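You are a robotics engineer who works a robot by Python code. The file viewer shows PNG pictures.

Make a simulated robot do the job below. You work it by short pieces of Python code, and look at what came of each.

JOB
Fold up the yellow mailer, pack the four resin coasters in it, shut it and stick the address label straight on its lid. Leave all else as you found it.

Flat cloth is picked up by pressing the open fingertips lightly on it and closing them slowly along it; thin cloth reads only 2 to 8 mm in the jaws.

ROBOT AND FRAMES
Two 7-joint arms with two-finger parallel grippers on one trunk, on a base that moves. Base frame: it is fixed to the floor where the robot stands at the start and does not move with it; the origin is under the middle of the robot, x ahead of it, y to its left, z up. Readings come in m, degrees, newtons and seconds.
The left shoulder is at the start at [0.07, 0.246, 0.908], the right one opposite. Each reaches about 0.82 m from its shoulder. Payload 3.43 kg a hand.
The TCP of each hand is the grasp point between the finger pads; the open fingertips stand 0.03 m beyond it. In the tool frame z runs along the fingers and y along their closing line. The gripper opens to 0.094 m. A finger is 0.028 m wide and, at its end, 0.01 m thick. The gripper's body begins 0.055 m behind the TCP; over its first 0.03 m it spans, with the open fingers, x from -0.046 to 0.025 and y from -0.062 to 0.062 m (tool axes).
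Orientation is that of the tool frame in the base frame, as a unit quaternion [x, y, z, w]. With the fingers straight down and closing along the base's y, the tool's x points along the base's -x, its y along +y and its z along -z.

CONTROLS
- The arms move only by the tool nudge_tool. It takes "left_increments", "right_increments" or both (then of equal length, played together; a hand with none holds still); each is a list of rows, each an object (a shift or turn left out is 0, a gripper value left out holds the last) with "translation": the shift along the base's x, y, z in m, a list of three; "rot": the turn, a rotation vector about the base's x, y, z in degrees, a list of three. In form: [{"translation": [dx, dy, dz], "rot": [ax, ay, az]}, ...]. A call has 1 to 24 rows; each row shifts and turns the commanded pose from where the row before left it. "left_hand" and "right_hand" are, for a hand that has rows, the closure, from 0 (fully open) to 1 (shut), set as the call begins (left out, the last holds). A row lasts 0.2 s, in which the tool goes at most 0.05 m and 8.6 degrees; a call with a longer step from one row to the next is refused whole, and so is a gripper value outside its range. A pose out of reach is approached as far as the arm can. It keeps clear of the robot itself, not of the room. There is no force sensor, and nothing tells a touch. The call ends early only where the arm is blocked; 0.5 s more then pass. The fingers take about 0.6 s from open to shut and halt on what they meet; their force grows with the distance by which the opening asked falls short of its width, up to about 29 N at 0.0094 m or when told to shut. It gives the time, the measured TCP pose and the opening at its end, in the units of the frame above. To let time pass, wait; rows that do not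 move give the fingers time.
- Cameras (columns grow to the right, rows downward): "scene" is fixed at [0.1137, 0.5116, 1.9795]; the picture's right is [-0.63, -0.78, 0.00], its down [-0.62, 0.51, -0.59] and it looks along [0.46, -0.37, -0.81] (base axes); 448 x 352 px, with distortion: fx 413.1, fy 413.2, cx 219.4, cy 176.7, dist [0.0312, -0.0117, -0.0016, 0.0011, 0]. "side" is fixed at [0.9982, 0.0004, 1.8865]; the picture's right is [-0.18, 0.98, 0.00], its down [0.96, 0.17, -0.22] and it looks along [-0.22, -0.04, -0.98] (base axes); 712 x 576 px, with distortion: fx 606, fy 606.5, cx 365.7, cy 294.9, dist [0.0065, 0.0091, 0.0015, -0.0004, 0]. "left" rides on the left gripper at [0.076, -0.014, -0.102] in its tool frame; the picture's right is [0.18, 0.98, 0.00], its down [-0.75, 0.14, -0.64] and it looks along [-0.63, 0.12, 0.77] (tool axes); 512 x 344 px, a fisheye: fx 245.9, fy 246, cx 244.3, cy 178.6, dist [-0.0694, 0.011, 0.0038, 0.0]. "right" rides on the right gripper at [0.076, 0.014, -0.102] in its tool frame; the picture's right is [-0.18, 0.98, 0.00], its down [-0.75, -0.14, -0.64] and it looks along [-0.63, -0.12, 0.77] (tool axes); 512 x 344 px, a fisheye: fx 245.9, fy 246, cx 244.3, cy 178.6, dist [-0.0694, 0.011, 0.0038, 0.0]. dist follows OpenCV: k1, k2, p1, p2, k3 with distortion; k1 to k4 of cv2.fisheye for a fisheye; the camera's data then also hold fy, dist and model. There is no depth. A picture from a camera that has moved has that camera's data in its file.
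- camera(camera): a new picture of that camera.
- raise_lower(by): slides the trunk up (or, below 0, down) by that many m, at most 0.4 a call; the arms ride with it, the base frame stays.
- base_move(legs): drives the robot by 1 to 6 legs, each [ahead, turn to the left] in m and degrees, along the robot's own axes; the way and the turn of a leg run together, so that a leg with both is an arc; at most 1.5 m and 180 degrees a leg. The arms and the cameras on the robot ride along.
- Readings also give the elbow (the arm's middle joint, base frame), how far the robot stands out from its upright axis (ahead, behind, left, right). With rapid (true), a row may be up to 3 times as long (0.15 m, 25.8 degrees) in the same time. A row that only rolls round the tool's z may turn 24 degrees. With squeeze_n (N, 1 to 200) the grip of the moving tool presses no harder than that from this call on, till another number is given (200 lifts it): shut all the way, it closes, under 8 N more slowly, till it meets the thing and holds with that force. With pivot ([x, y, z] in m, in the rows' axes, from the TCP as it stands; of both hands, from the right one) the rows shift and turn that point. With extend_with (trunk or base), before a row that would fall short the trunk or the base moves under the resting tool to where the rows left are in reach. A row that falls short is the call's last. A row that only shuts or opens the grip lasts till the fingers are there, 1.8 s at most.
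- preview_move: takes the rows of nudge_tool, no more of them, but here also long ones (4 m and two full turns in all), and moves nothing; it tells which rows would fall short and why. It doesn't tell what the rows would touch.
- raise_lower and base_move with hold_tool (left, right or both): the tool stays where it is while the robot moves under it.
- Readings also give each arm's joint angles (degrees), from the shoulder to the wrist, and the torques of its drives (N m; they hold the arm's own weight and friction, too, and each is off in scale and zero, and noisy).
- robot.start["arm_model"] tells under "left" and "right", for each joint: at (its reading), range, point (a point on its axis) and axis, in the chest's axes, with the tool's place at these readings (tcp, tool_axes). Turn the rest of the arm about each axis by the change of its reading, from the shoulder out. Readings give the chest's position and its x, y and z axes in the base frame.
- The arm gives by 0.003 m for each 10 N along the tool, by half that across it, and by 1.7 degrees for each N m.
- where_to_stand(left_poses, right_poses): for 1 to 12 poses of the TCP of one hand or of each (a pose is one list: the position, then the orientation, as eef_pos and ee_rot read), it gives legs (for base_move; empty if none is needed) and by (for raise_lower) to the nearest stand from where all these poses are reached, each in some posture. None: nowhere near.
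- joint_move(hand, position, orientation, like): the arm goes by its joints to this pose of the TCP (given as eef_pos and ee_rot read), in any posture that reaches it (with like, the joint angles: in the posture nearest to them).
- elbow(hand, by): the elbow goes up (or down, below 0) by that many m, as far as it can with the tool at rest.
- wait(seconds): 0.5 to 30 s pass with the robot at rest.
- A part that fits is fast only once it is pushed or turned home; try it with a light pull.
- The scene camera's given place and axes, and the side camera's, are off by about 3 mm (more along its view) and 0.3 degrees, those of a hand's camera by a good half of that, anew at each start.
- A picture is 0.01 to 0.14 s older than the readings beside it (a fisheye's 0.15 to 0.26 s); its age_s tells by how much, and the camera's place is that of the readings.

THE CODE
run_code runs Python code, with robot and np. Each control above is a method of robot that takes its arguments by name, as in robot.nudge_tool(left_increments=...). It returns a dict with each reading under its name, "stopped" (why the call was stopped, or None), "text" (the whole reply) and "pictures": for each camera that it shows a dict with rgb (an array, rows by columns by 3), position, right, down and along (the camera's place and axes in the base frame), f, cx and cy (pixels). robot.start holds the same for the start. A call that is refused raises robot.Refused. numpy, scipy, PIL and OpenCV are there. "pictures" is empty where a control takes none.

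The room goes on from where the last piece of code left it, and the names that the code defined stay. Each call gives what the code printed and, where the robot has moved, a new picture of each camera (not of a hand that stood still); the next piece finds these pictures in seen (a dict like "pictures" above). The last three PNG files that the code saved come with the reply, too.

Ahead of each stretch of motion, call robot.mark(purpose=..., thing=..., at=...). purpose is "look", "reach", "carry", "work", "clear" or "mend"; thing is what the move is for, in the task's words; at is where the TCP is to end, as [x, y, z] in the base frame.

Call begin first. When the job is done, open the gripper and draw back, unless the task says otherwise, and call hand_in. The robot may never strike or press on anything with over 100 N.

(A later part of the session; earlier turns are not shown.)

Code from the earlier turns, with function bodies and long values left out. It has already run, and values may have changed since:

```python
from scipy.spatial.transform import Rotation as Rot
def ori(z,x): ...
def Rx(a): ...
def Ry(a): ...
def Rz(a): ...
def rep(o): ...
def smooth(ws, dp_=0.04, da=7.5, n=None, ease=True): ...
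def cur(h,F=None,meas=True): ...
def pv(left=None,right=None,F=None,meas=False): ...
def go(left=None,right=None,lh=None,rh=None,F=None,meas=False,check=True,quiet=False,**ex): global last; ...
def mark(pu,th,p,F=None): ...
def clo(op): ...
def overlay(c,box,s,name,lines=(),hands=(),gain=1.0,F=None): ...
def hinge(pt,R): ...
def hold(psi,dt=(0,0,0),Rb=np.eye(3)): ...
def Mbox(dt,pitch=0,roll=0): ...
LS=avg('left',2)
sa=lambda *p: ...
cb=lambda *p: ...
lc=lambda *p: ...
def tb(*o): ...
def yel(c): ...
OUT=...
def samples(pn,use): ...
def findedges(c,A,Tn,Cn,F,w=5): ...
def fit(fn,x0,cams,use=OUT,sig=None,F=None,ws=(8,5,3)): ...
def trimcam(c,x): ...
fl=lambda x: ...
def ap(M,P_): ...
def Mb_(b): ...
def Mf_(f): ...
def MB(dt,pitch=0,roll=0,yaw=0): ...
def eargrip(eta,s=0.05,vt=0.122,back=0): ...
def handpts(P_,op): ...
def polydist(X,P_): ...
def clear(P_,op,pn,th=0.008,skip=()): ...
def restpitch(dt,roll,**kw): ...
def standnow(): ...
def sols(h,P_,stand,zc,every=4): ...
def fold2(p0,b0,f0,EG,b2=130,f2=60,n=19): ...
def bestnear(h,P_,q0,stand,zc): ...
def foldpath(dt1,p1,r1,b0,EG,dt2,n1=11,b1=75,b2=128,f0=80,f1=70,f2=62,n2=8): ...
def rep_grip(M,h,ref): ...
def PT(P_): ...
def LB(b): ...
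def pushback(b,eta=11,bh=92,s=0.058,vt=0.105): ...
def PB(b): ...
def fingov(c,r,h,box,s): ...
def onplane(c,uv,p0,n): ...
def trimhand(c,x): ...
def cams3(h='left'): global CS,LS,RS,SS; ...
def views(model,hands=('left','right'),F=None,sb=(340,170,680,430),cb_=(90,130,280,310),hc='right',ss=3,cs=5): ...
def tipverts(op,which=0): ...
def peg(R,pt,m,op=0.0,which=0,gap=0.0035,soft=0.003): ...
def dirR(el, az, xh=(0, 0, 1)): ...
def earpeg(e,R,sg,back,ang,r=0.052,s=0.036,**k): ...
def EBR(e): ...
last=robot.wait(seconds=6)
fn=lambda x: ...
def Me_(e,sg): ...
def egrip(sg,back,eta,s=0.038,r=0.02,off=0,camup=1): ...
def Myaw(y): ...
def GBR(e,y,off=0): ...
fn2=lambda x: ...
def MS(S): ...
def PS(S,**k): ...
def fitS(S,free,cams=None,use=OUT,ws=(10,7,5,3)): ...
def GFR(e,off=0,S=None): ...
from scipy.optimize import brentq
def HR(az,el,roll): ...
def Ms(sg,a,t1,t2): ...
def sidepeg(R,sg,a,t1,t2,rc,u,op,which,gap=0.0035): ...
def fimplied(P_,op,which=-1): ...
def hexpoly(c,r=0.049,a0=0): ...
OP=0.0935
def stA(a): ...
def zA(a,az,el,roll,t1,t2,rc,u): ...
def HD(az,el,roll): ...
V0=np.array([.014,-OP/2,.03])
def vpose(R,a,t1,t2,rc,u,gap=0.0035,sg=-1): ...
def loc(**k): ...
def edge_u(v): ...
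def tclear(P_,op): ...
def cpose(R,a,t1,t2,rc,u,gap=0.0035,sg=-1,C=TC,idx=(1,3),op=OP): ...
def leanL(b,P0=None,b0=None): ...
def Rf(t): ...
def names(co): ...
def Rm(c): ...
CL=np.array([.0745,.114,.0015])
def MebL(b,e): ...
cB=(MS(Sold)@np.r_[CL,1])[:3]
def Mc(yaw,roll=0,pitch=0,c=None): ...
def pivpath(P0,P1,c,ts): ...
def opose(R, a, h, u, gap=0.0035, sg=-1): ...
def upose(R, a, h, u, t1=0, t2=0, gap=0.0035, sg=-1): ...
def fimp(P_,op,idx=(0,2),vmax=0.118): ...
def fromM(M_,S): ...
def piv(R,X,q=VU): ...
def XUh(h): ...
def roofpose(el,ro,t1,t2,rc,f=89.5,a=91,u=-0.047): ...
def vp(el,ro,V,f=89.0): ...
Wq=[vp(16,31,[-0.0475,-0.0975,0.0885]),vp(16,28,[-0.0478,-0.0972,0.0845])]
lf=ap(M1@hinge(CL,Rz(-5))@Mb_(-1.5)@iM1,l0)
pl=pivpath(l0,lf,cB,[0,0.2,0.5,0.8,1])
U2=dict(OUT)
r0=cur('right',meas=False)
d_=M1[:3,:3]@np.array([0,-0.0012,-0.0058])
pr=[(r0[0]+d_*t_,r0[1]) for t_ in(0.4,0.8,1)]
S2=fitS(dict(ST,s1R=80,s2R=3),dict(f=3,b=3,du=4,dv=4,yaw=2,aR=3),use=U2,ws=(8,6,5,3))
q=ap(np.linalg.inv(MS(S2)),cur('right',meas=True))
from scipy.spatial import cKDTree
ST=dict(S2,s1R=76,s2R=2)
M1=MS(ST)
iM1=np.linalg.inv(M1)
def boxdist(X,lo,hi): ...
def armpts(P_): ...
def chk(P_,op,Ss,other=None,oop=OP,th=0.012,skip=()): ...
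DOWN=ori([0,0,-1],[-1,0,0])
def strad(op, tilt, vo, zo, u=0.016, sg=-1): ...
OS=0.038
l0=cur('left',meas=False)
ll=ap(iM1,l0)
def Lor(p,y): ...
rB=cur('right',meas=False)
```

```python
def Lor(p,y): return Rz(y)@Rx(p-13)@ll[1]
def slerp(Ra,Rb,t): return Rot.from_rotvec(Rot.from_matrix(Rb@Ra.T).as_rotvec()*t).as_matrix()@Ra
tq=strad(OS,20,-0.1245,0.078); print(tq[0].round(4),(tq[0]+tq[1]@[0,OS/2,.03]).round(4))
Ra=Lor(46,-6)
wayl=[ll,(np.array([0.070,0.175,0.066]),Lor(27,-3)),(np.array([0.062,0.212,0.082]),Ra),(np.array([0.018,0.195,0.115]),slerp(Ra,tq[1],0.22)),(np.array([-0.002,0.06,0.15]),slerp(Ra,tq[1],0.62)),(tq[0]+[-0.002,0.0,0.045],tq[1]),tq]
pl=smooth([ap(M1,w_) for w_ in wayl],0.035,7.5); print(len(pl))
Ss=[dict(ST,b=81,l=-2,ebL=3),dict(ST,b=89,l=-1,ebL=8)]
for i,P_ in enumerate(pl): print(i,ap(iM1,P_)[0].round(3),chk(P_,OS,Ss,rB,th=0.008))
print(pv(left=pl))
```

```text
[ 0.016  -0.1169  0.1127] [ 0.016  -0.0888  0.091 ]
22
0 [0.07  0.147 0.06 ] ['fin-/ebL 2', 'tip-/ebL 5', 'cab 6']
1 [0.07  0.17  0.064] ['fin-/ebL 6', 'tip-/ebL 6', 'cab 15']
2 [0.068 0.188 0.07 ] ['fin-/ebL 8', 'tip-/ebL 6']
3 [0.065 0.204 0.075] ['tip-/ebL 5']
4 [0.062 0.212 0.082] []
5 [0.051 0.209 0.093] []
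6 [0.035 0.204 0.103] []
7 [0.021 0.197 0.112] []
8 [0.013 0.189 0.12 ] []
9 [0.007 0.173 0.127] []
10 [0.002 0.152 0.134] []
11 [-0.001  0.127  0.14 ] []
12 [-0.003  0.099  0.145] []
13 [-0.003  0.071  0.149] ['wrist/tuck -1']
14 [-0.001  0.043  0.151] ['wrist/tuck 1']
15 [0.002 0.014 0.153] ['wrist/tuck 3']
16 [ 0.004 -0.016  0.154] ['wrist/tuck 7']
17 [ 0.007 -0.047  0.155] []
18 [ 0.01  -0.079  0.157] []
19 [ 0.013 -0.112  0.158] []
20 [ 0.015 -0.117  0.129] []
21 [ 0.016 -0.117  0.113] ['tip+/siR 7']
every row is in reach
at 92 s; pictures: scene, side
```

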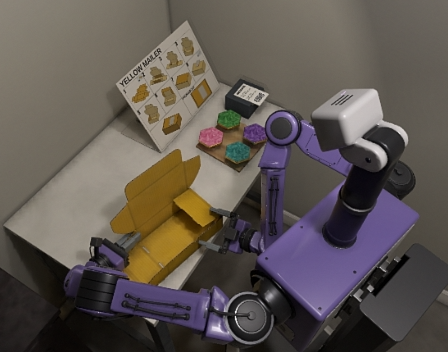

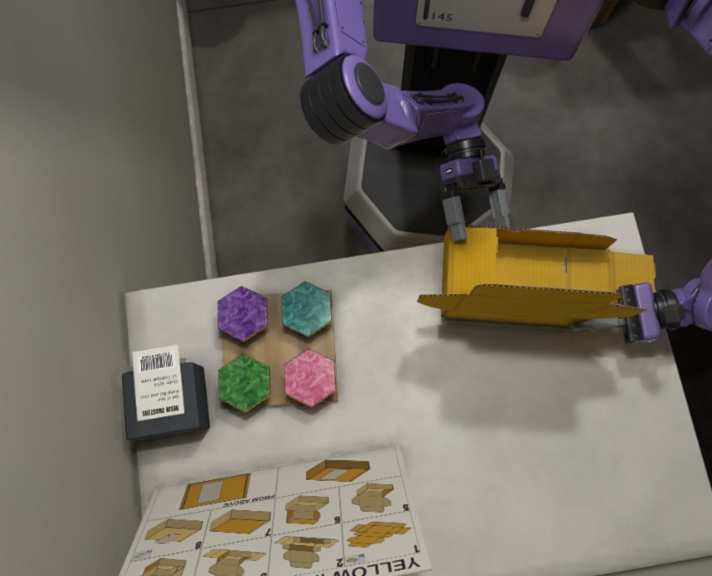

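```python
def Lor2(p,ro,fw):
    # pitch p about u, roll ro about the fingers, top of the hand leaning forward by fw
    return Ry(-fw)@Rx(p)@ori([0,-1,0],[0,0,1])@Rz(ro)
print(np.degrees(Rot.from_matrix(Lor2(110,90,0)@tq[1].T).magnitude()),np.degrees(Rot.from_matrix(Lor2(110,-90,0)@tq[1].T).magnitude()))
def strad(op,tilt,vo,zo,u=0.016,sg=-1,fw=5):
    R=Ry(-fw)@Rx(-sg*tilt)@DOWN; return np.array([u,vo,zo])-R@np.array([0,sg*op/2,.03]),R
tq=strad(OS,20,-0.1245,0.078,u=0.018)
wayl=[ll,(np.array([0.070,0.150,0.064]),Lor(28,-2)),(np.array([0.063,0.210,0.083]),Lor(47,-4)),(np.array([0.016,0.195,0.115]),Rz(8)@Lor2(60,16,0)),(np.array([0.0,0.06,0.15]),Lor2(88,56,6)),(tq[0]+[-0.004,0.0,0.042],tq[1]),tq]
pl=smooth([ap(M1,w_) for w_ in wayl],0.035,7.5); print(len(pl))
for i,P_ in enumerate(pl): print(i,ap(iM1,P_)[0].round(3),chk(P_,OS,Ss,rB,th=0.015 if i>4 else 0.006))
print(pv(left=pl))
```

```text
7.069566687921165e-15 180.0
23
0 [0.07  0.134 0.058] ['fin-/ebL -0', 'tip-/ebL 5', 'cab 20']
1 [0.07  0.145 0.062] ['fin-/ebL 3', 'tip-/ebL 5', 'cab 22']
2 [0.069 0.162 0.067] ['fin-/ebL 4', 'tip-/ebL 4']
3 [0.065 0.191 0.074] ['tip-/ebL 4']
4 [0.063 0.21  0.082] []
5 [0.05  0.207 0.095] ['tip-/ebL 14', 'tip-/ebL 15']
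6 [0.025 0.199 0.109] []
7 [0.013 0.192 0.118] []
8 [0.008 0.182 0.125] []
9 [0.005 0.169 0.13 ] []
10 [0.002 0.154 0.135] []
11 [0.001 0.138 0.14 ] []
12 [-0.     0.119  0.143] []
13 [-0.     0.097  0.147] []
14 [-0.     0.074  0.149] []
15 [0.    0.048 0.151] []
16 [0.002 0.019 0.152] []
17 [ 0.004 -0.012  0.152] []
18 [ 0.006 -0.043  0.153] []
19 [ 0.008 -0.076  0.154] []
20 [ 0.01  -0.109  0.154] []
21 [ 0.013 -0.117  0.129] []
22 [ 0.015 -0.117  0.113] ['tip+/siR 5', 'tip-/ebR 10', 'tip-/ebR 11', 'tip-/soR 9']
every row is in reach
at 92 s; pictures: scene, side
```

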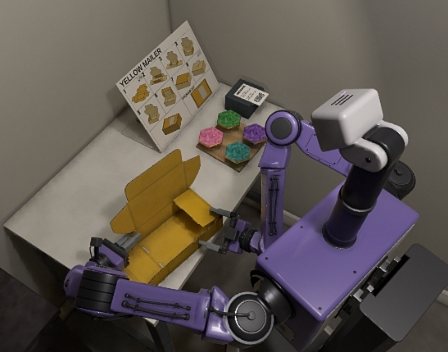

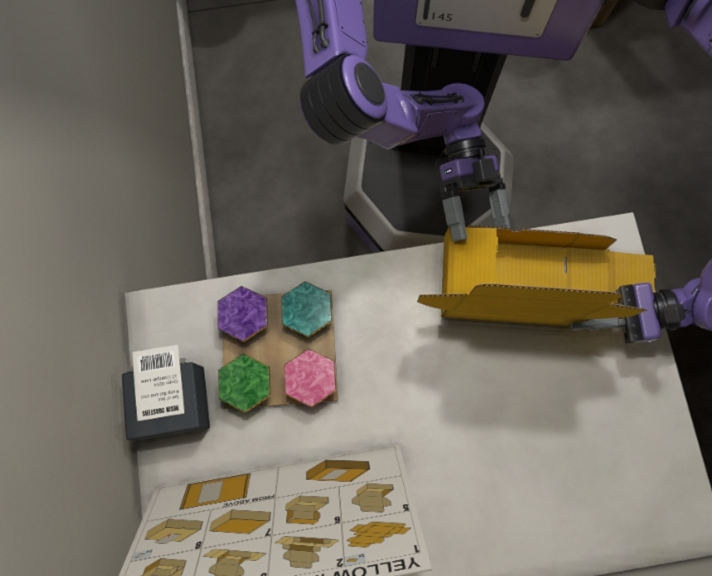

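```python
mark('clear','back wall of the mailer',pl[4][0])
go(left=[l0,l0],lh=clo(OS))
cams3()
S2=fitS(dict(ST,b=83,ebL=3),dict(f=3,b=6,l=1,du=4,dv=4,yaw=2,aR=3),use=U2,ws=(12,8,5,3))
views(PS(S2).values(),hc='left')
```

```text
t 93.4 stopped None
left box [0.0672 0.1185 0.0551] z [ 0.05 -0.97 -0.23] x [ 0.06 -0.23  0.97] open 0.0379 [103.0, 38.5, 12.0, 77.0, 77.9, -84.8, 58.7]
right box [-0.1137 -0.0572  0.0802] z [ 0.95  0.16 -0.27] x [-0.15 -0.51 -0.84] open 0.094 [99.4, -8.8, 42.7, 122.7, -31.9, 119.8, -108.3]
base [0.227, 0.0561, 3.6] chest z 1.1516
 err left [ 1.2  0.7 -1.3] [-0.3 -0.1  0.1]
{'f': 88.0, 'b': 85.4, 'l': -2.7, 'du': -13.0, 'dv': 6.5, 'yaw': -6.9, 'aR': 90.8} [88, 103, 27, 59] 0.39
at 93 s; pictures: scene, left, side, a.png, b.png, c.png
```

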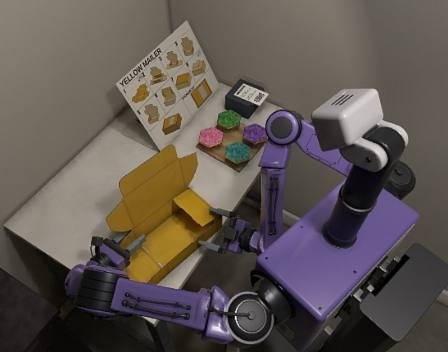

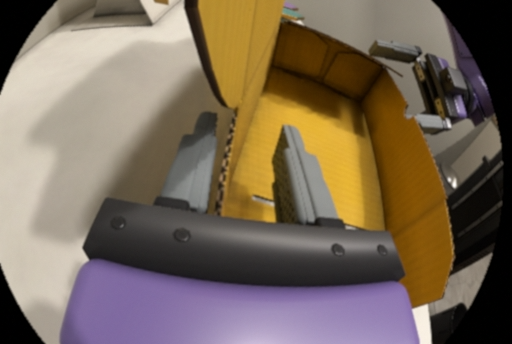

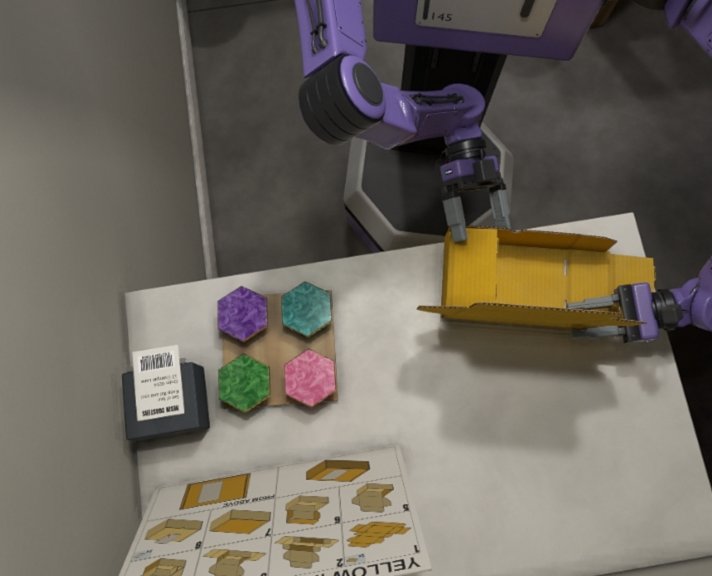

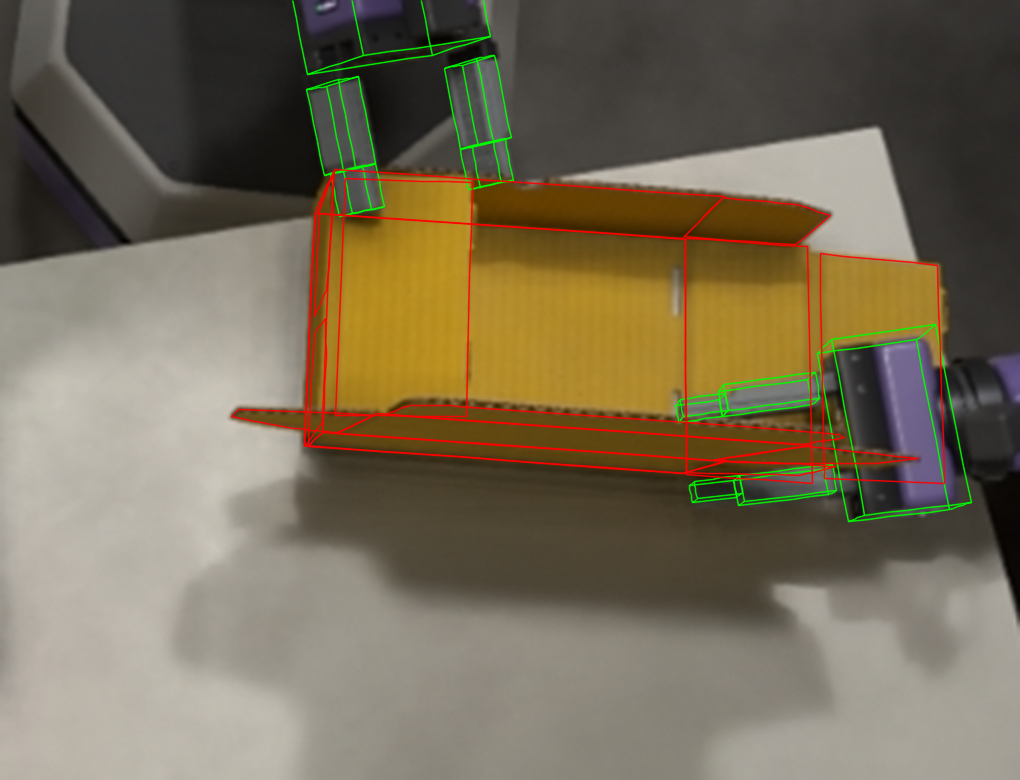

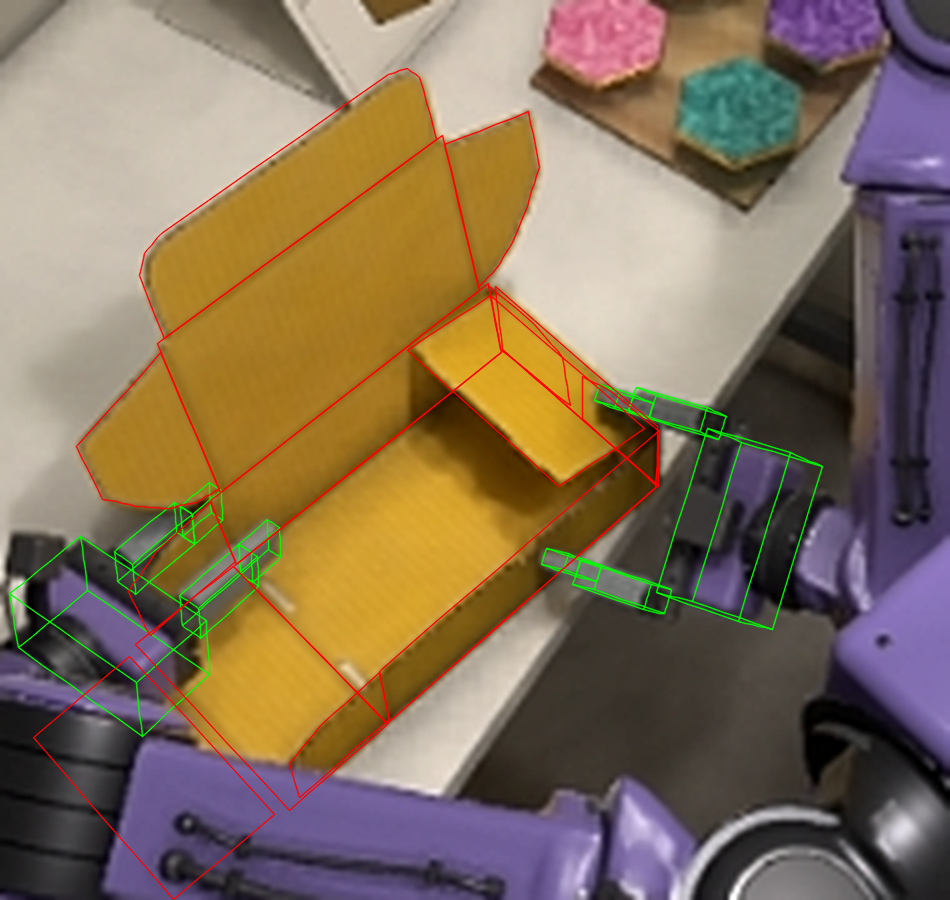

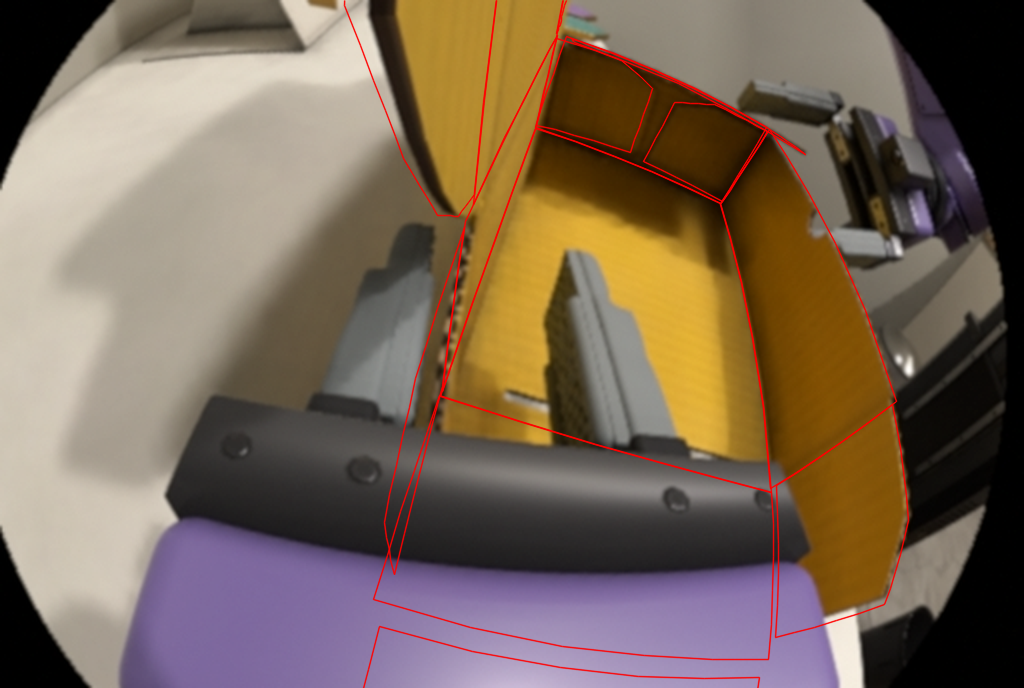

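```python
ST=dict(S2,ebL=7); M1=MS(ST); iM1=np.linalg.inv(M1); ll=ap(iM1,l0)
def Lor(p,y): return Rz(y)@Rx(p-13)@ll[1]
tq=strad(OS,20,-0.125,0.079,u=0.018)
wayl=[ll,(np.array([0.071,0.150,0.064]),Lor(28,-2)),(np.array([0.066,0.210,0.083]),Lor(47,-4)),(np.array([0.016,0.195,0.115]),Rz(8)@Lor2(60,16,0)),(np.array([0.0,0.06,0.15]),Lor2(88,56,6)),(tq[0]+[-0.004,0.0,0.042],tq[1]),tq]
pl=smooth([ap(M1,w_) for w_ in wayl],0.035,7.5)
for i,P_ in enumerate(pl):
    c_k=chk(P_,OS,[ST],rB,th=0.012 if i>4 else 0.006)
    if c_k: print(i,c_k)
mark('reach','right side wall of the mailer',pl[-1][0])
go(left=pl)
cams3()
S2=fitS(ST,dict(f=3,b=4,l=1,du=4,dv=4,yaw=2,aR=3,ebL=8),use=U2,ws=(8,5,3))
views(PS(S2).values(),hc='left')
```

```text
0 ['cab 20']
1 ['cab 23']
22 ['tip+/siR 6', 'tip-/ebR 11', 'tip-/soR 9']
t 100.0 stopped None
left box [-0.0117 -0.1237  0.1146] z [ 0.12  0.33 -0.94] x [-0.99  0.12 -0.09] open 0.0379 [121.8, -12.7, 41.2, 80.5, -29.1, -80.4, 92.2]
right box [-0.1133 -0.0574  0.0799] z [ 0.95  0.16 -0.27] x [-0.15 -0.51 -0.84] open 0.094 [99.0, -8.7, 42.5, 122.4, -32.2, 119.6, -108.1]
base [0.2269, 0.0561, 3.6] chest z 1.1545
 err left [ 1.1 -2.9  1. ] [ 0.1 -0.1 -0.1]
{'f': 86.2, 'b': 86.9, 'l': -4.3, 'du': -11.7, 'dv': 6.0, 'yaw': -7.0, 'aR': 90.8, 'ebL': 5.3} [103, 112, 87, 53] 0.41
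at 100 s; pictures: scene, left, side, a.png, b.png, c.png
```

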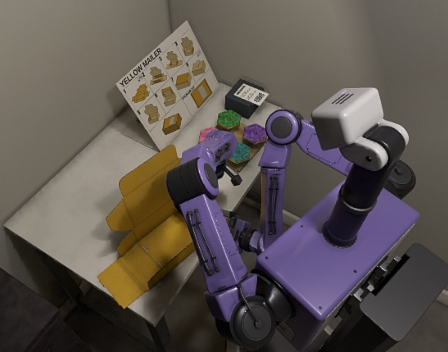

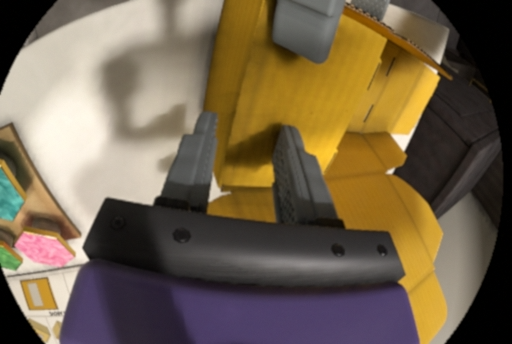

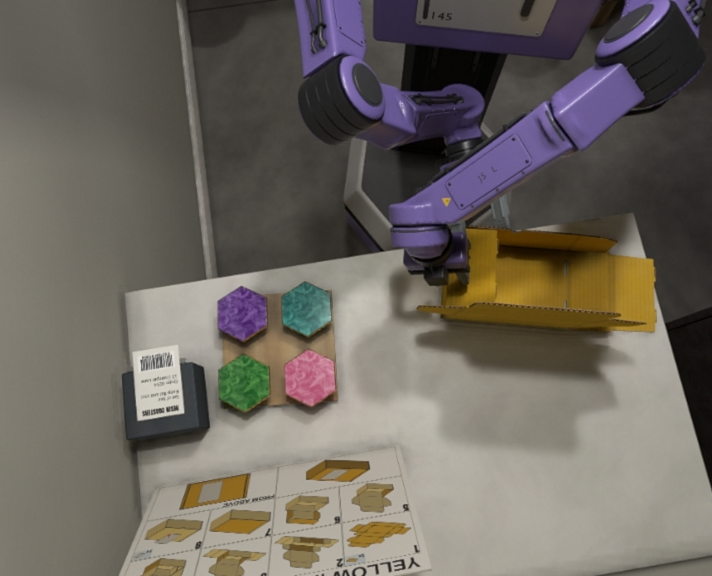

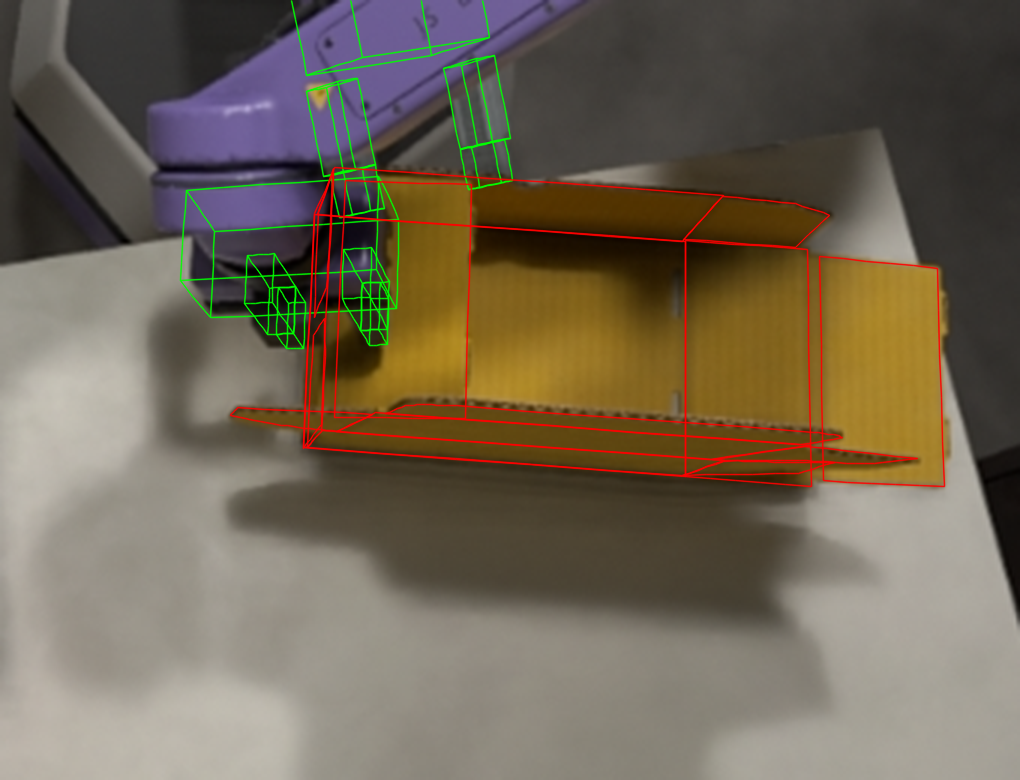

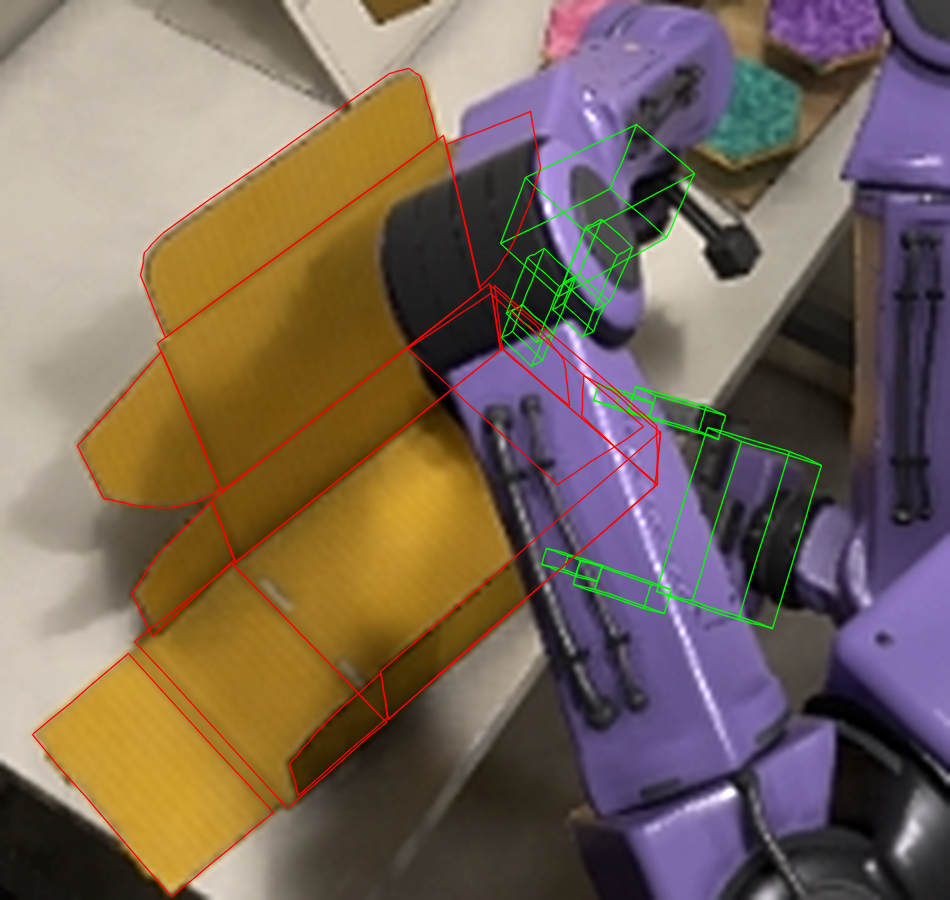

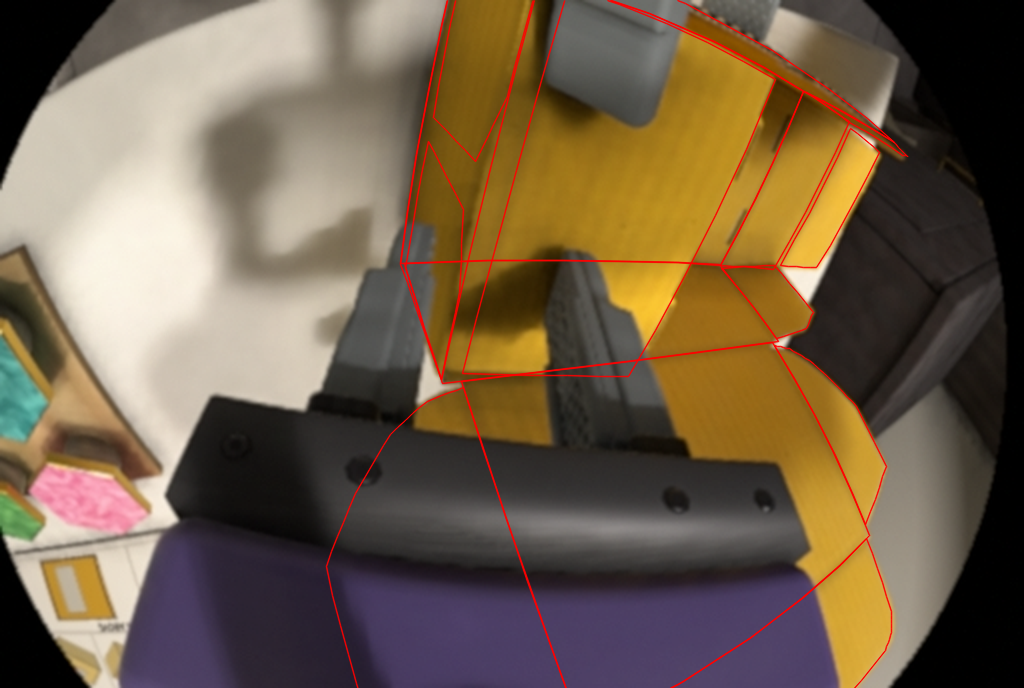

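```python
ST=dict(S2,b=85.5,l=-2.8,du=-12.2,f=87); M1=MS(ST); iM1=np.linalg.inv(M1)
l0=cur('left',meas=False); off=np.array([0,0.0015,-0.0005])
Wq=[strad(OS,t_,vo,zo,u=0.017) for t_,vo,zo in[(18,-.1225,.066),(10,-.122,.052),(3,-.123,.04),(0,-.125,.032)]]
pl=smooth([l0]+[(ap(M1,q)[0]+off,ap(M1,q)[1]) for q in Wq],0.009,5); print(len(pl))
for P_ in pl[::2]+pl[-1:]: print(chk(P_,OS,[ST],rB,th=0.012,skip=('siR','soR','ebR','efR')))
mark('work','right inner wall of the mailer',pl[-1][0])
go(left=pl)
print([l_ for l_ in last['text'].split('\n') if 'torque' in l_])
cams3()
S2=fitS(dict(ST,s1R=95,s2R=60),dict(f=3,b=4,l=1,du=4,dv=4,yaw=2,aR=3),use=U2,ws=(8,5,3))
views(PS(S2).values(),hc='left')
```

```text
7
[]
[]
[]
['other 22']
['other 22']
t 102.0 stopped None
left box [-0.0091 -0.1095  0.0605] z [ 0.09 -0.01 -1.  ] x [-0.99  0.12 -0.09] open 0.038 [117.5, 1.3, 40.3, 92.3, -45.9, -52.4, 83.4]
right box [-0.1126 -0.0589  0.0769] z [ 0.95  0.16 -0.28] x [-0.16 -0.51 -0.85] open 0.0935 [98.7, -8.2, 42.5, 122.4, -32.1, 118.9, -107.6]
base [0.227, 0.0561, 3.6] chest z 1.1546
 err left [ 2.3 -1.  -0.9] [ 0.2  0.  -0.1]
['left_joint torques: [15.06, 3.3, 2.74, -0.96, 0.29, 0.1, 0.14]', 'right_joint torques: [10.51, 0.25, 4.18, 0.5, -0.77, -0.22, 0.15]']
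{'f': 86.6, 'b': 85.7, 'l': -1.3, 'du': -11.3, 'dv': 3.5, 'yaw': -7.5, 'aR': 89.7} [96, 120, 38, 68] 0.47
at 102 s; pictures: scene, left, side, a.png, b.png, c.png
```

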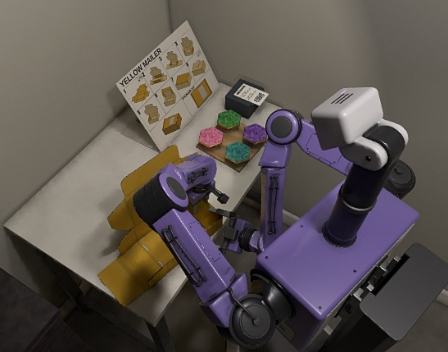

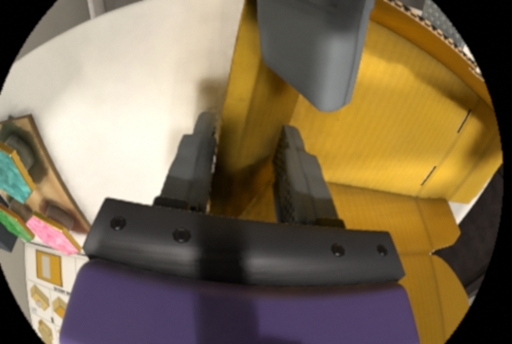

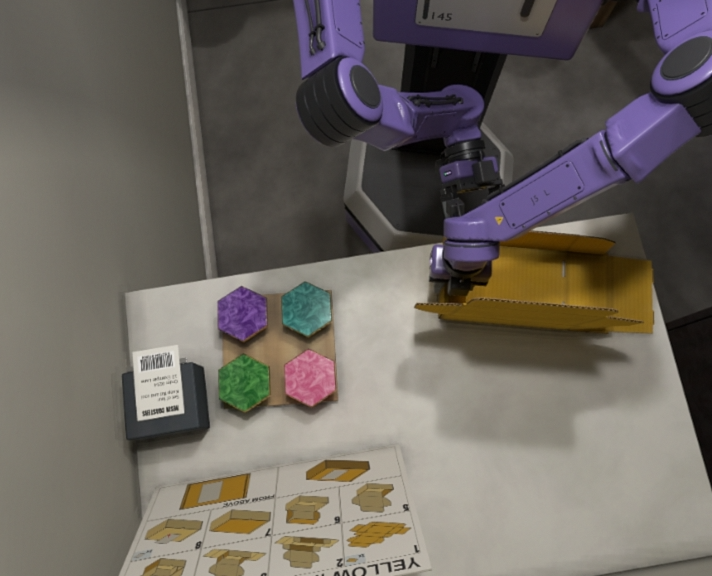

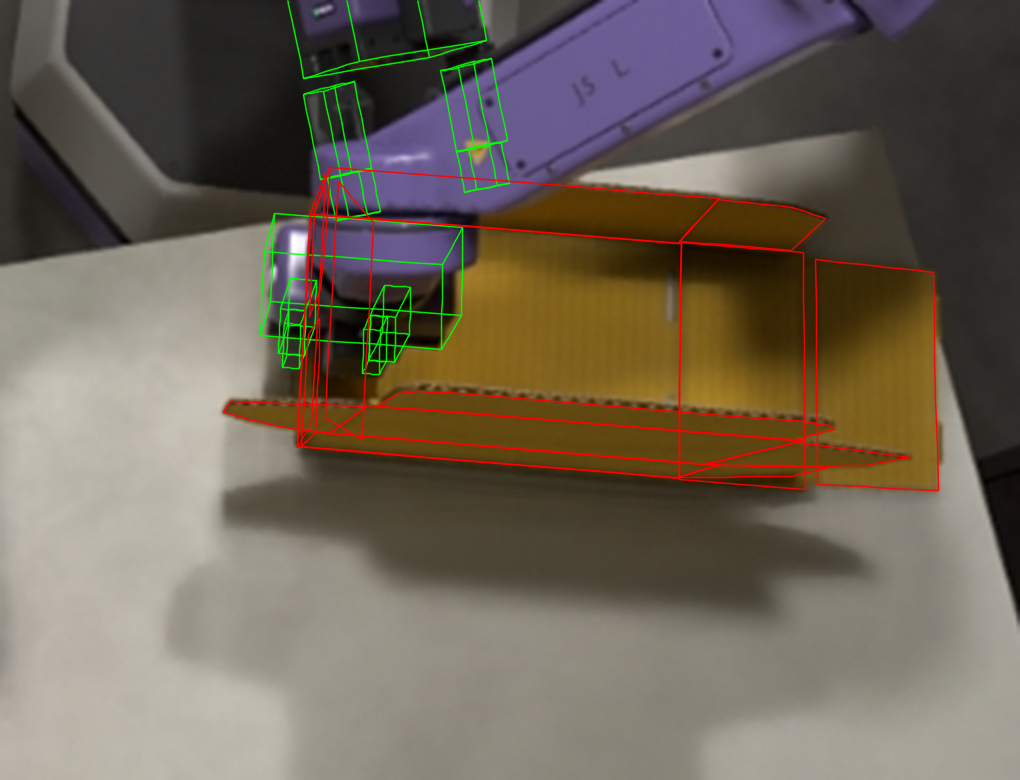

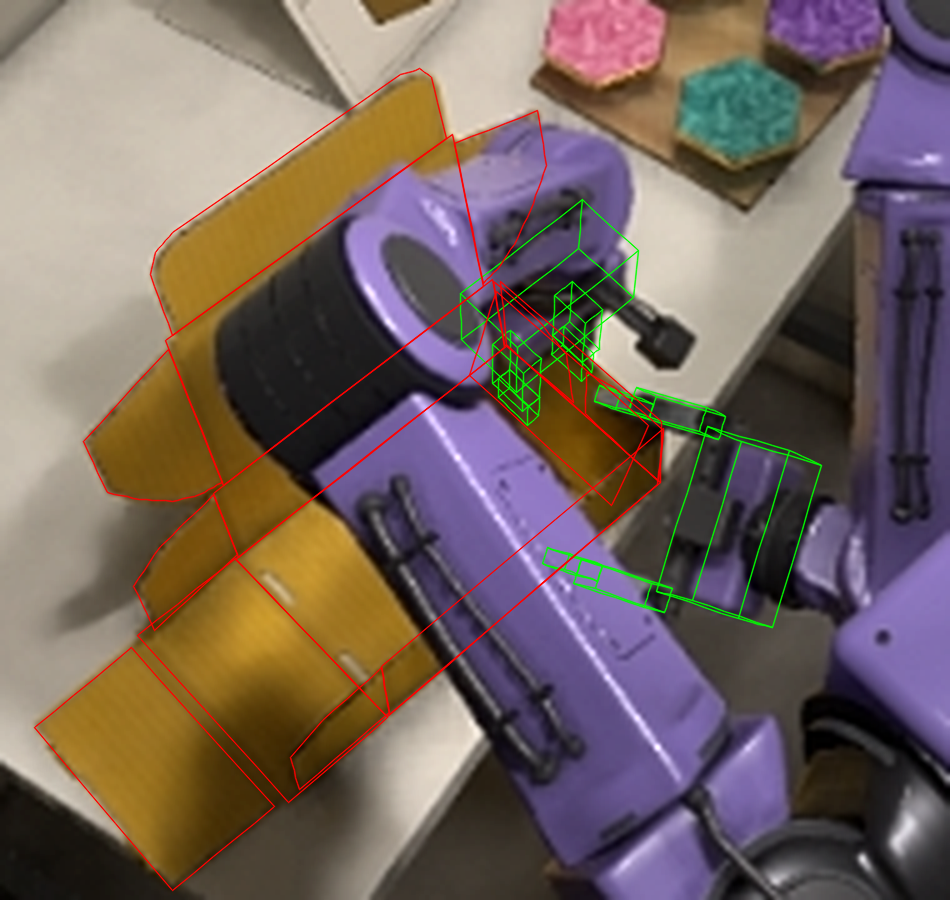

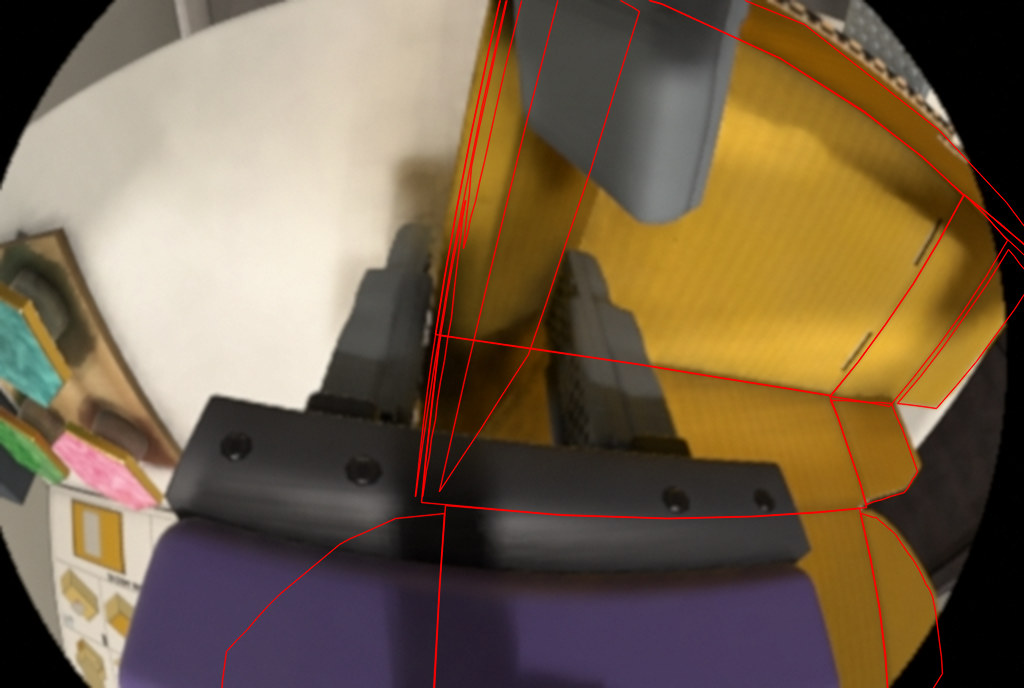

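```python
ST=dict(S2,s1R=95,s2R=55); M1=MS(ST); iM1=np.linalg.inv(M1); RB=M1[:3,:3]
l0=cur('left',meas=False); r0=cur('right',meas=False)
def sh(P_,d): return P_[0]+RB@np.array(d,float),P_[1]
print('left local',ap(iM1,cur('left'))[0].round(4),'V0',(lambda q:(q[0]+q[1]@V0).round(4))(ap(iM1,cur('right'))))
pl=[sh(l0,[0,-0.008,0]),sh(l0,[0,-0.0115,0.001])]+[sh(l0,[0,-0.0115,0.002])]*4
pr=[sh(r0,[0.001,0,0.005])]+[sh(r0,[0.0025,0,0.006])]*5
mark('work','right inner wall of the mailer',pl[-1][0])
go(left=pl,right=pr,lh=1.0,squeeze_n=12)
print([l_ for l_ in last['text'].split('\n') if 'torque' in l_]); print(last['text'][-400:])
cams3()
S2=fitS(dict(ST,s1R=90,s2R=90),dict(f=3,b=4,l=1,du=4,dv=4,yaw=2,aR=3),use=U2,ws=(8,5,3))
views(PS(S2).values(),hc='left')
```

```text
left local [ 0.0163 -0.102   0.0605] V0 [-0.0487 -0.1016  0.0778]
t 103.7 stopped None
left box [-0.0104 -0.1188  0.0632] z [ 0.09 -0.   -1.  ] x [-0.99  0.13 -0.09] open 0.0238 [117.5, -0.5, 40.9, 90.9, -44.8, -53.2, 83.8]
right box [-0.1119 -0.0577  0.0851] z [ 0.94  0.17 -0.28] x [-0.16 -0.51 -0.85] open 0.0937 [99.7, -7.4, 43.4, 123.4, -31.4, 118.3, -107.9]
base [0.227, 0.0561, 3.6] chest z 1.1521
 err left [ 2.5  1.1 -0.2] [ 0.5 -0.1 -0.2]
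 err right [0.5 0.1 1.3] [-0.3  0.4  0.3]
['left_joint torques: [14.97, 3.11, 3.94, -1.04, 0.77, 0.3, 0.31]', 'right_joint torques: [11.54, 1.86, 4.36, -0.18, -0.74, -0.06, 0.21]']
3, -0.1108, 1.178]
left joints allow a turn about the tool's z of: [280.0, -110.0]
right joints allow a turn about the tool's z of: [330.0, -50.0]
trunk travel left (down, up): [-0.733, 0.107]
robot x, y, heading: [0.227, 0.0561, 3.6]
stands out: [0.532, 0.272, 0.312, 0.309]
chest position: [0.2262, 0.0573, 1.1521]
chest axes: [[0.9981, 0.0611, 0.0], [-0.0611, 0.9981, 0.0001], [0.0, -0.0001, 1.0]]
{'f': 86.2, 'b': 86.2, 'l': -2.4, 'du': -10.8, 'dv': -0.3, 'yaw': -7.8, 'aR': 91.1} [91, 126, 41, 55] 0.43
at 104 s; pictures: scene, right, left, side, a.png, b.png, c.png
```

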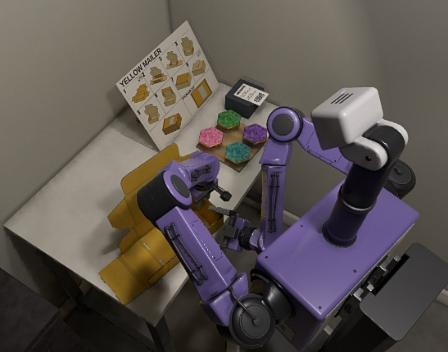

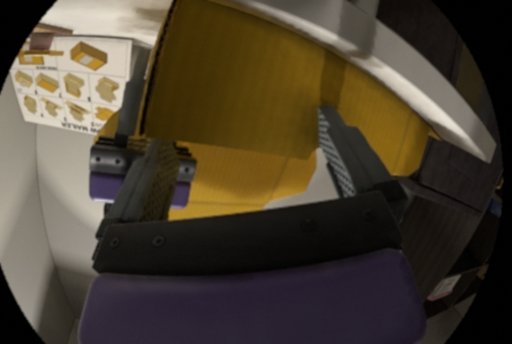

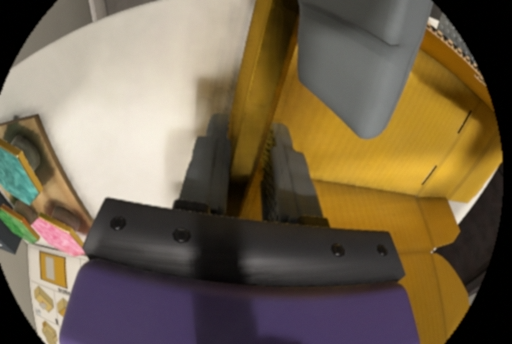

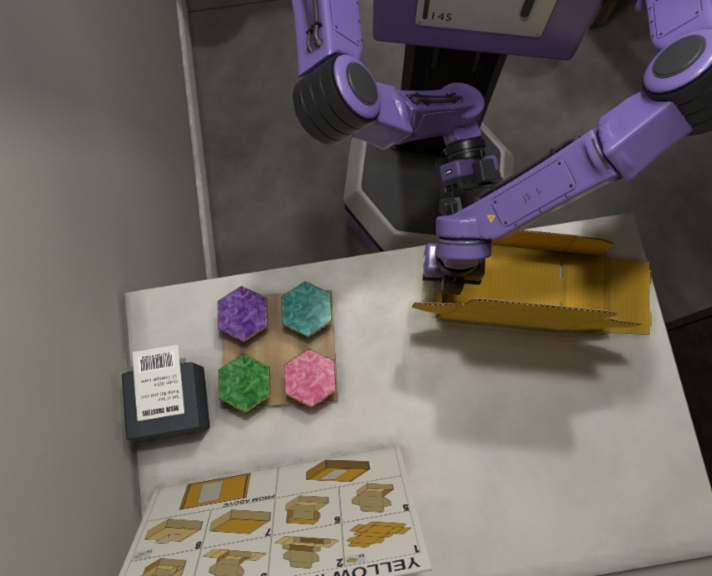

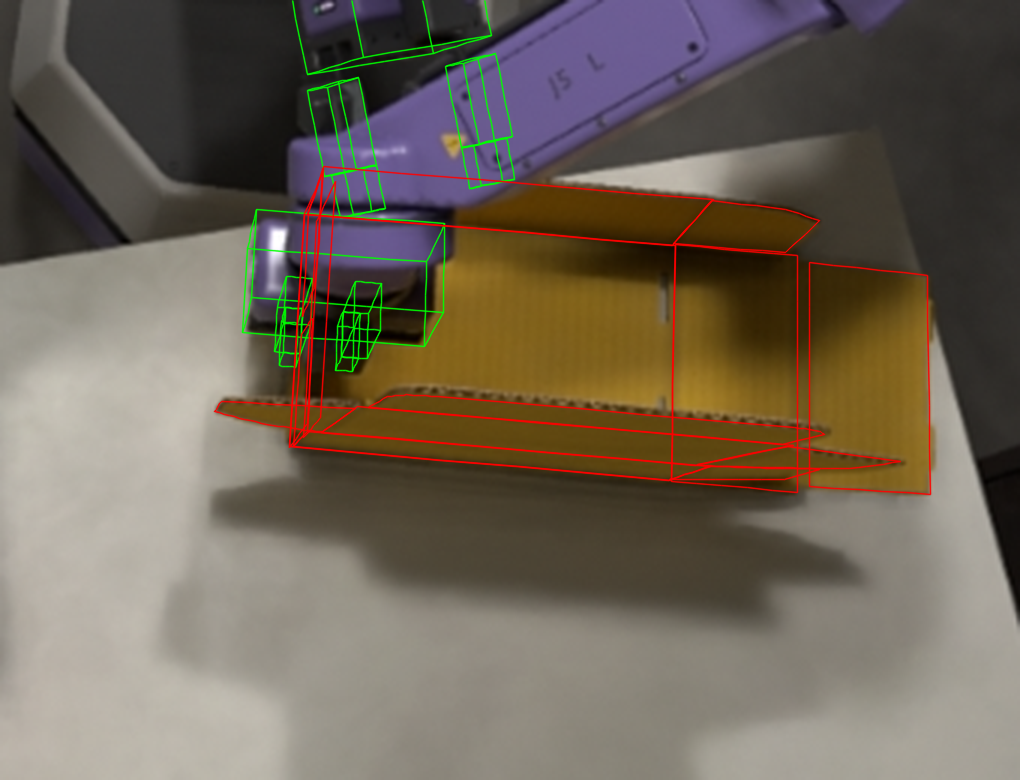

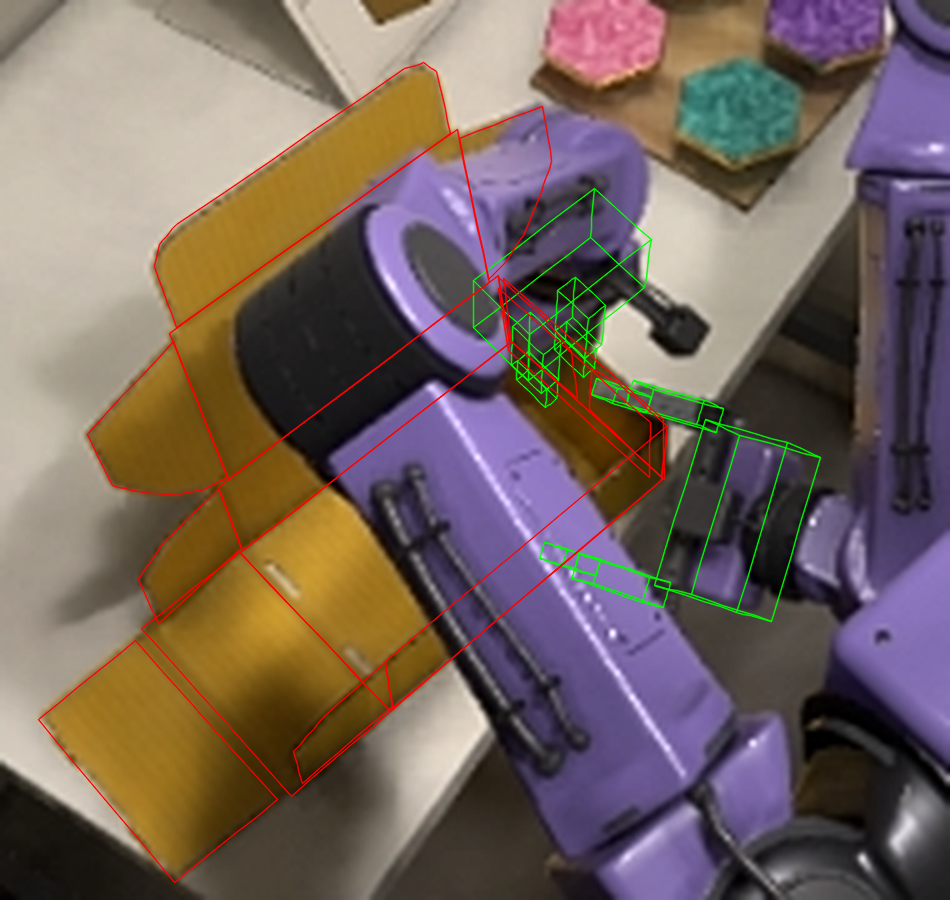

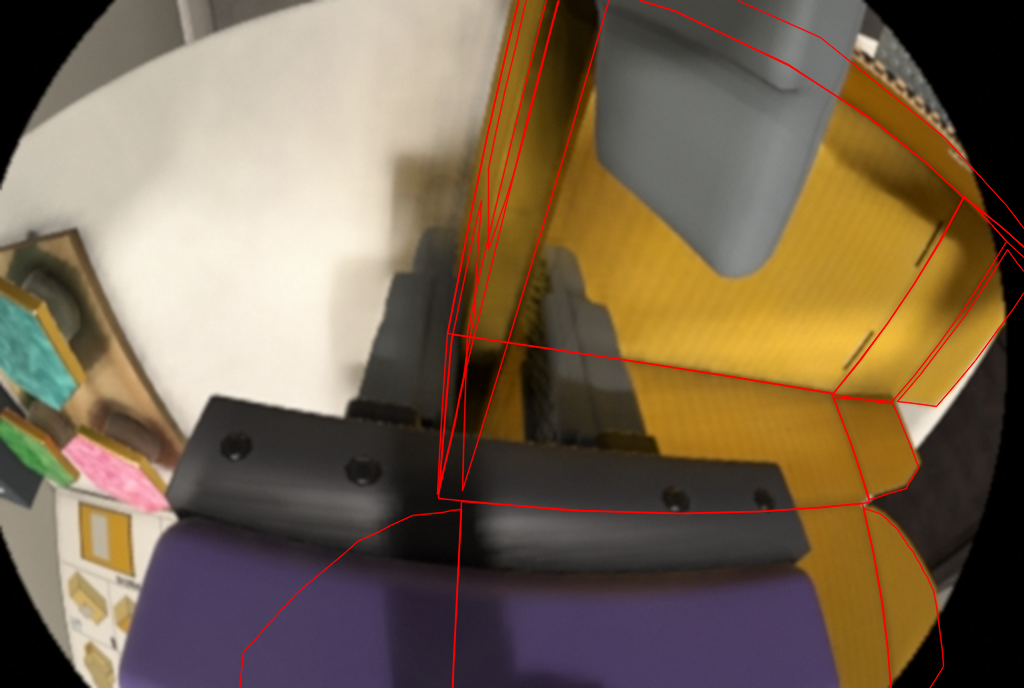

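```python
l0=cur('left',meas=False)
go(left=[sh(l0,[0,0,0.001])]*4,lh=1.0,squeeze_n=26)
print([l_ for l_ in last['text'].split('\n') if 'torque' in l_]); print(last['text'][:200])
cams3()
S2=fitS(dict(S2,s1R=90,s2R=90),dict(f=3,b=4,l=1,du=4,dv=4,yaw=2,aR=3),use=U2,ws=(8,5,3))
overlay(LS,(180,0,400,230),4,'a.png',[],gain=1.8); overlay(RS,(90,0,350,240),4,'b.png',[PS(S2)[k] for k in('soR','front')],gain=1.8); overlay(CS,(170,180,240,250),10,'c.png',[],gain=2)
```

```text
t 104.6 stopped None
left box [-0.0102 -0.1208  0.0664] z [ 0.09  0.01 -1.  ] x [-0.99  0.14 -0.09] open 0.0193 [117.6, -1.1, 41.0, 90.4, -43.9, -54.6, 83.7]
right box [-0.1119 -0.0579  0.0853] z [ 0.94  0.17 -0.28] x [-0.16 -0.51 -0.85] open 0.0938 [99.7, -7.4, 43.3, 123.5, -31.5, 118.3, -107.8]
base [0.227, 0.0561, 3.6] chest z 1.1522
 err left [ 2.7 -0.9  2. ] [ 1.4 -0.1 -0.8]
['left_joint torques: [14.07, 3.27, 2.23, -0.98, 0.77, 0.3, 0.43]', 'right_joint torques: [10.71, 1.26, 3.93, -0.52, -0.45, 0.03, 0.1]']
t: 104.6
left_eef_pos: [0.7165, 0.0924, 0.8664]
left_ee_rot: [-0.042, 0.998, 0.014, 0.042]
left_opening: 0.0193
left_joint angles: [117.6, -1.1, 41.0, 90.4, -43.9, -54.6, 83.7]
left_joint torques: [14
{'f': 86.0, 'b': 86.6, 'l': -2.6, 'du': -10.8, 'dv': 0.4, 'yaw': -7.9, 'aR': 91.2} [89, 122, 39, 58] 0.39
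at 105 s; pictures: scene, left, side, a.png, b.png, c.png
```

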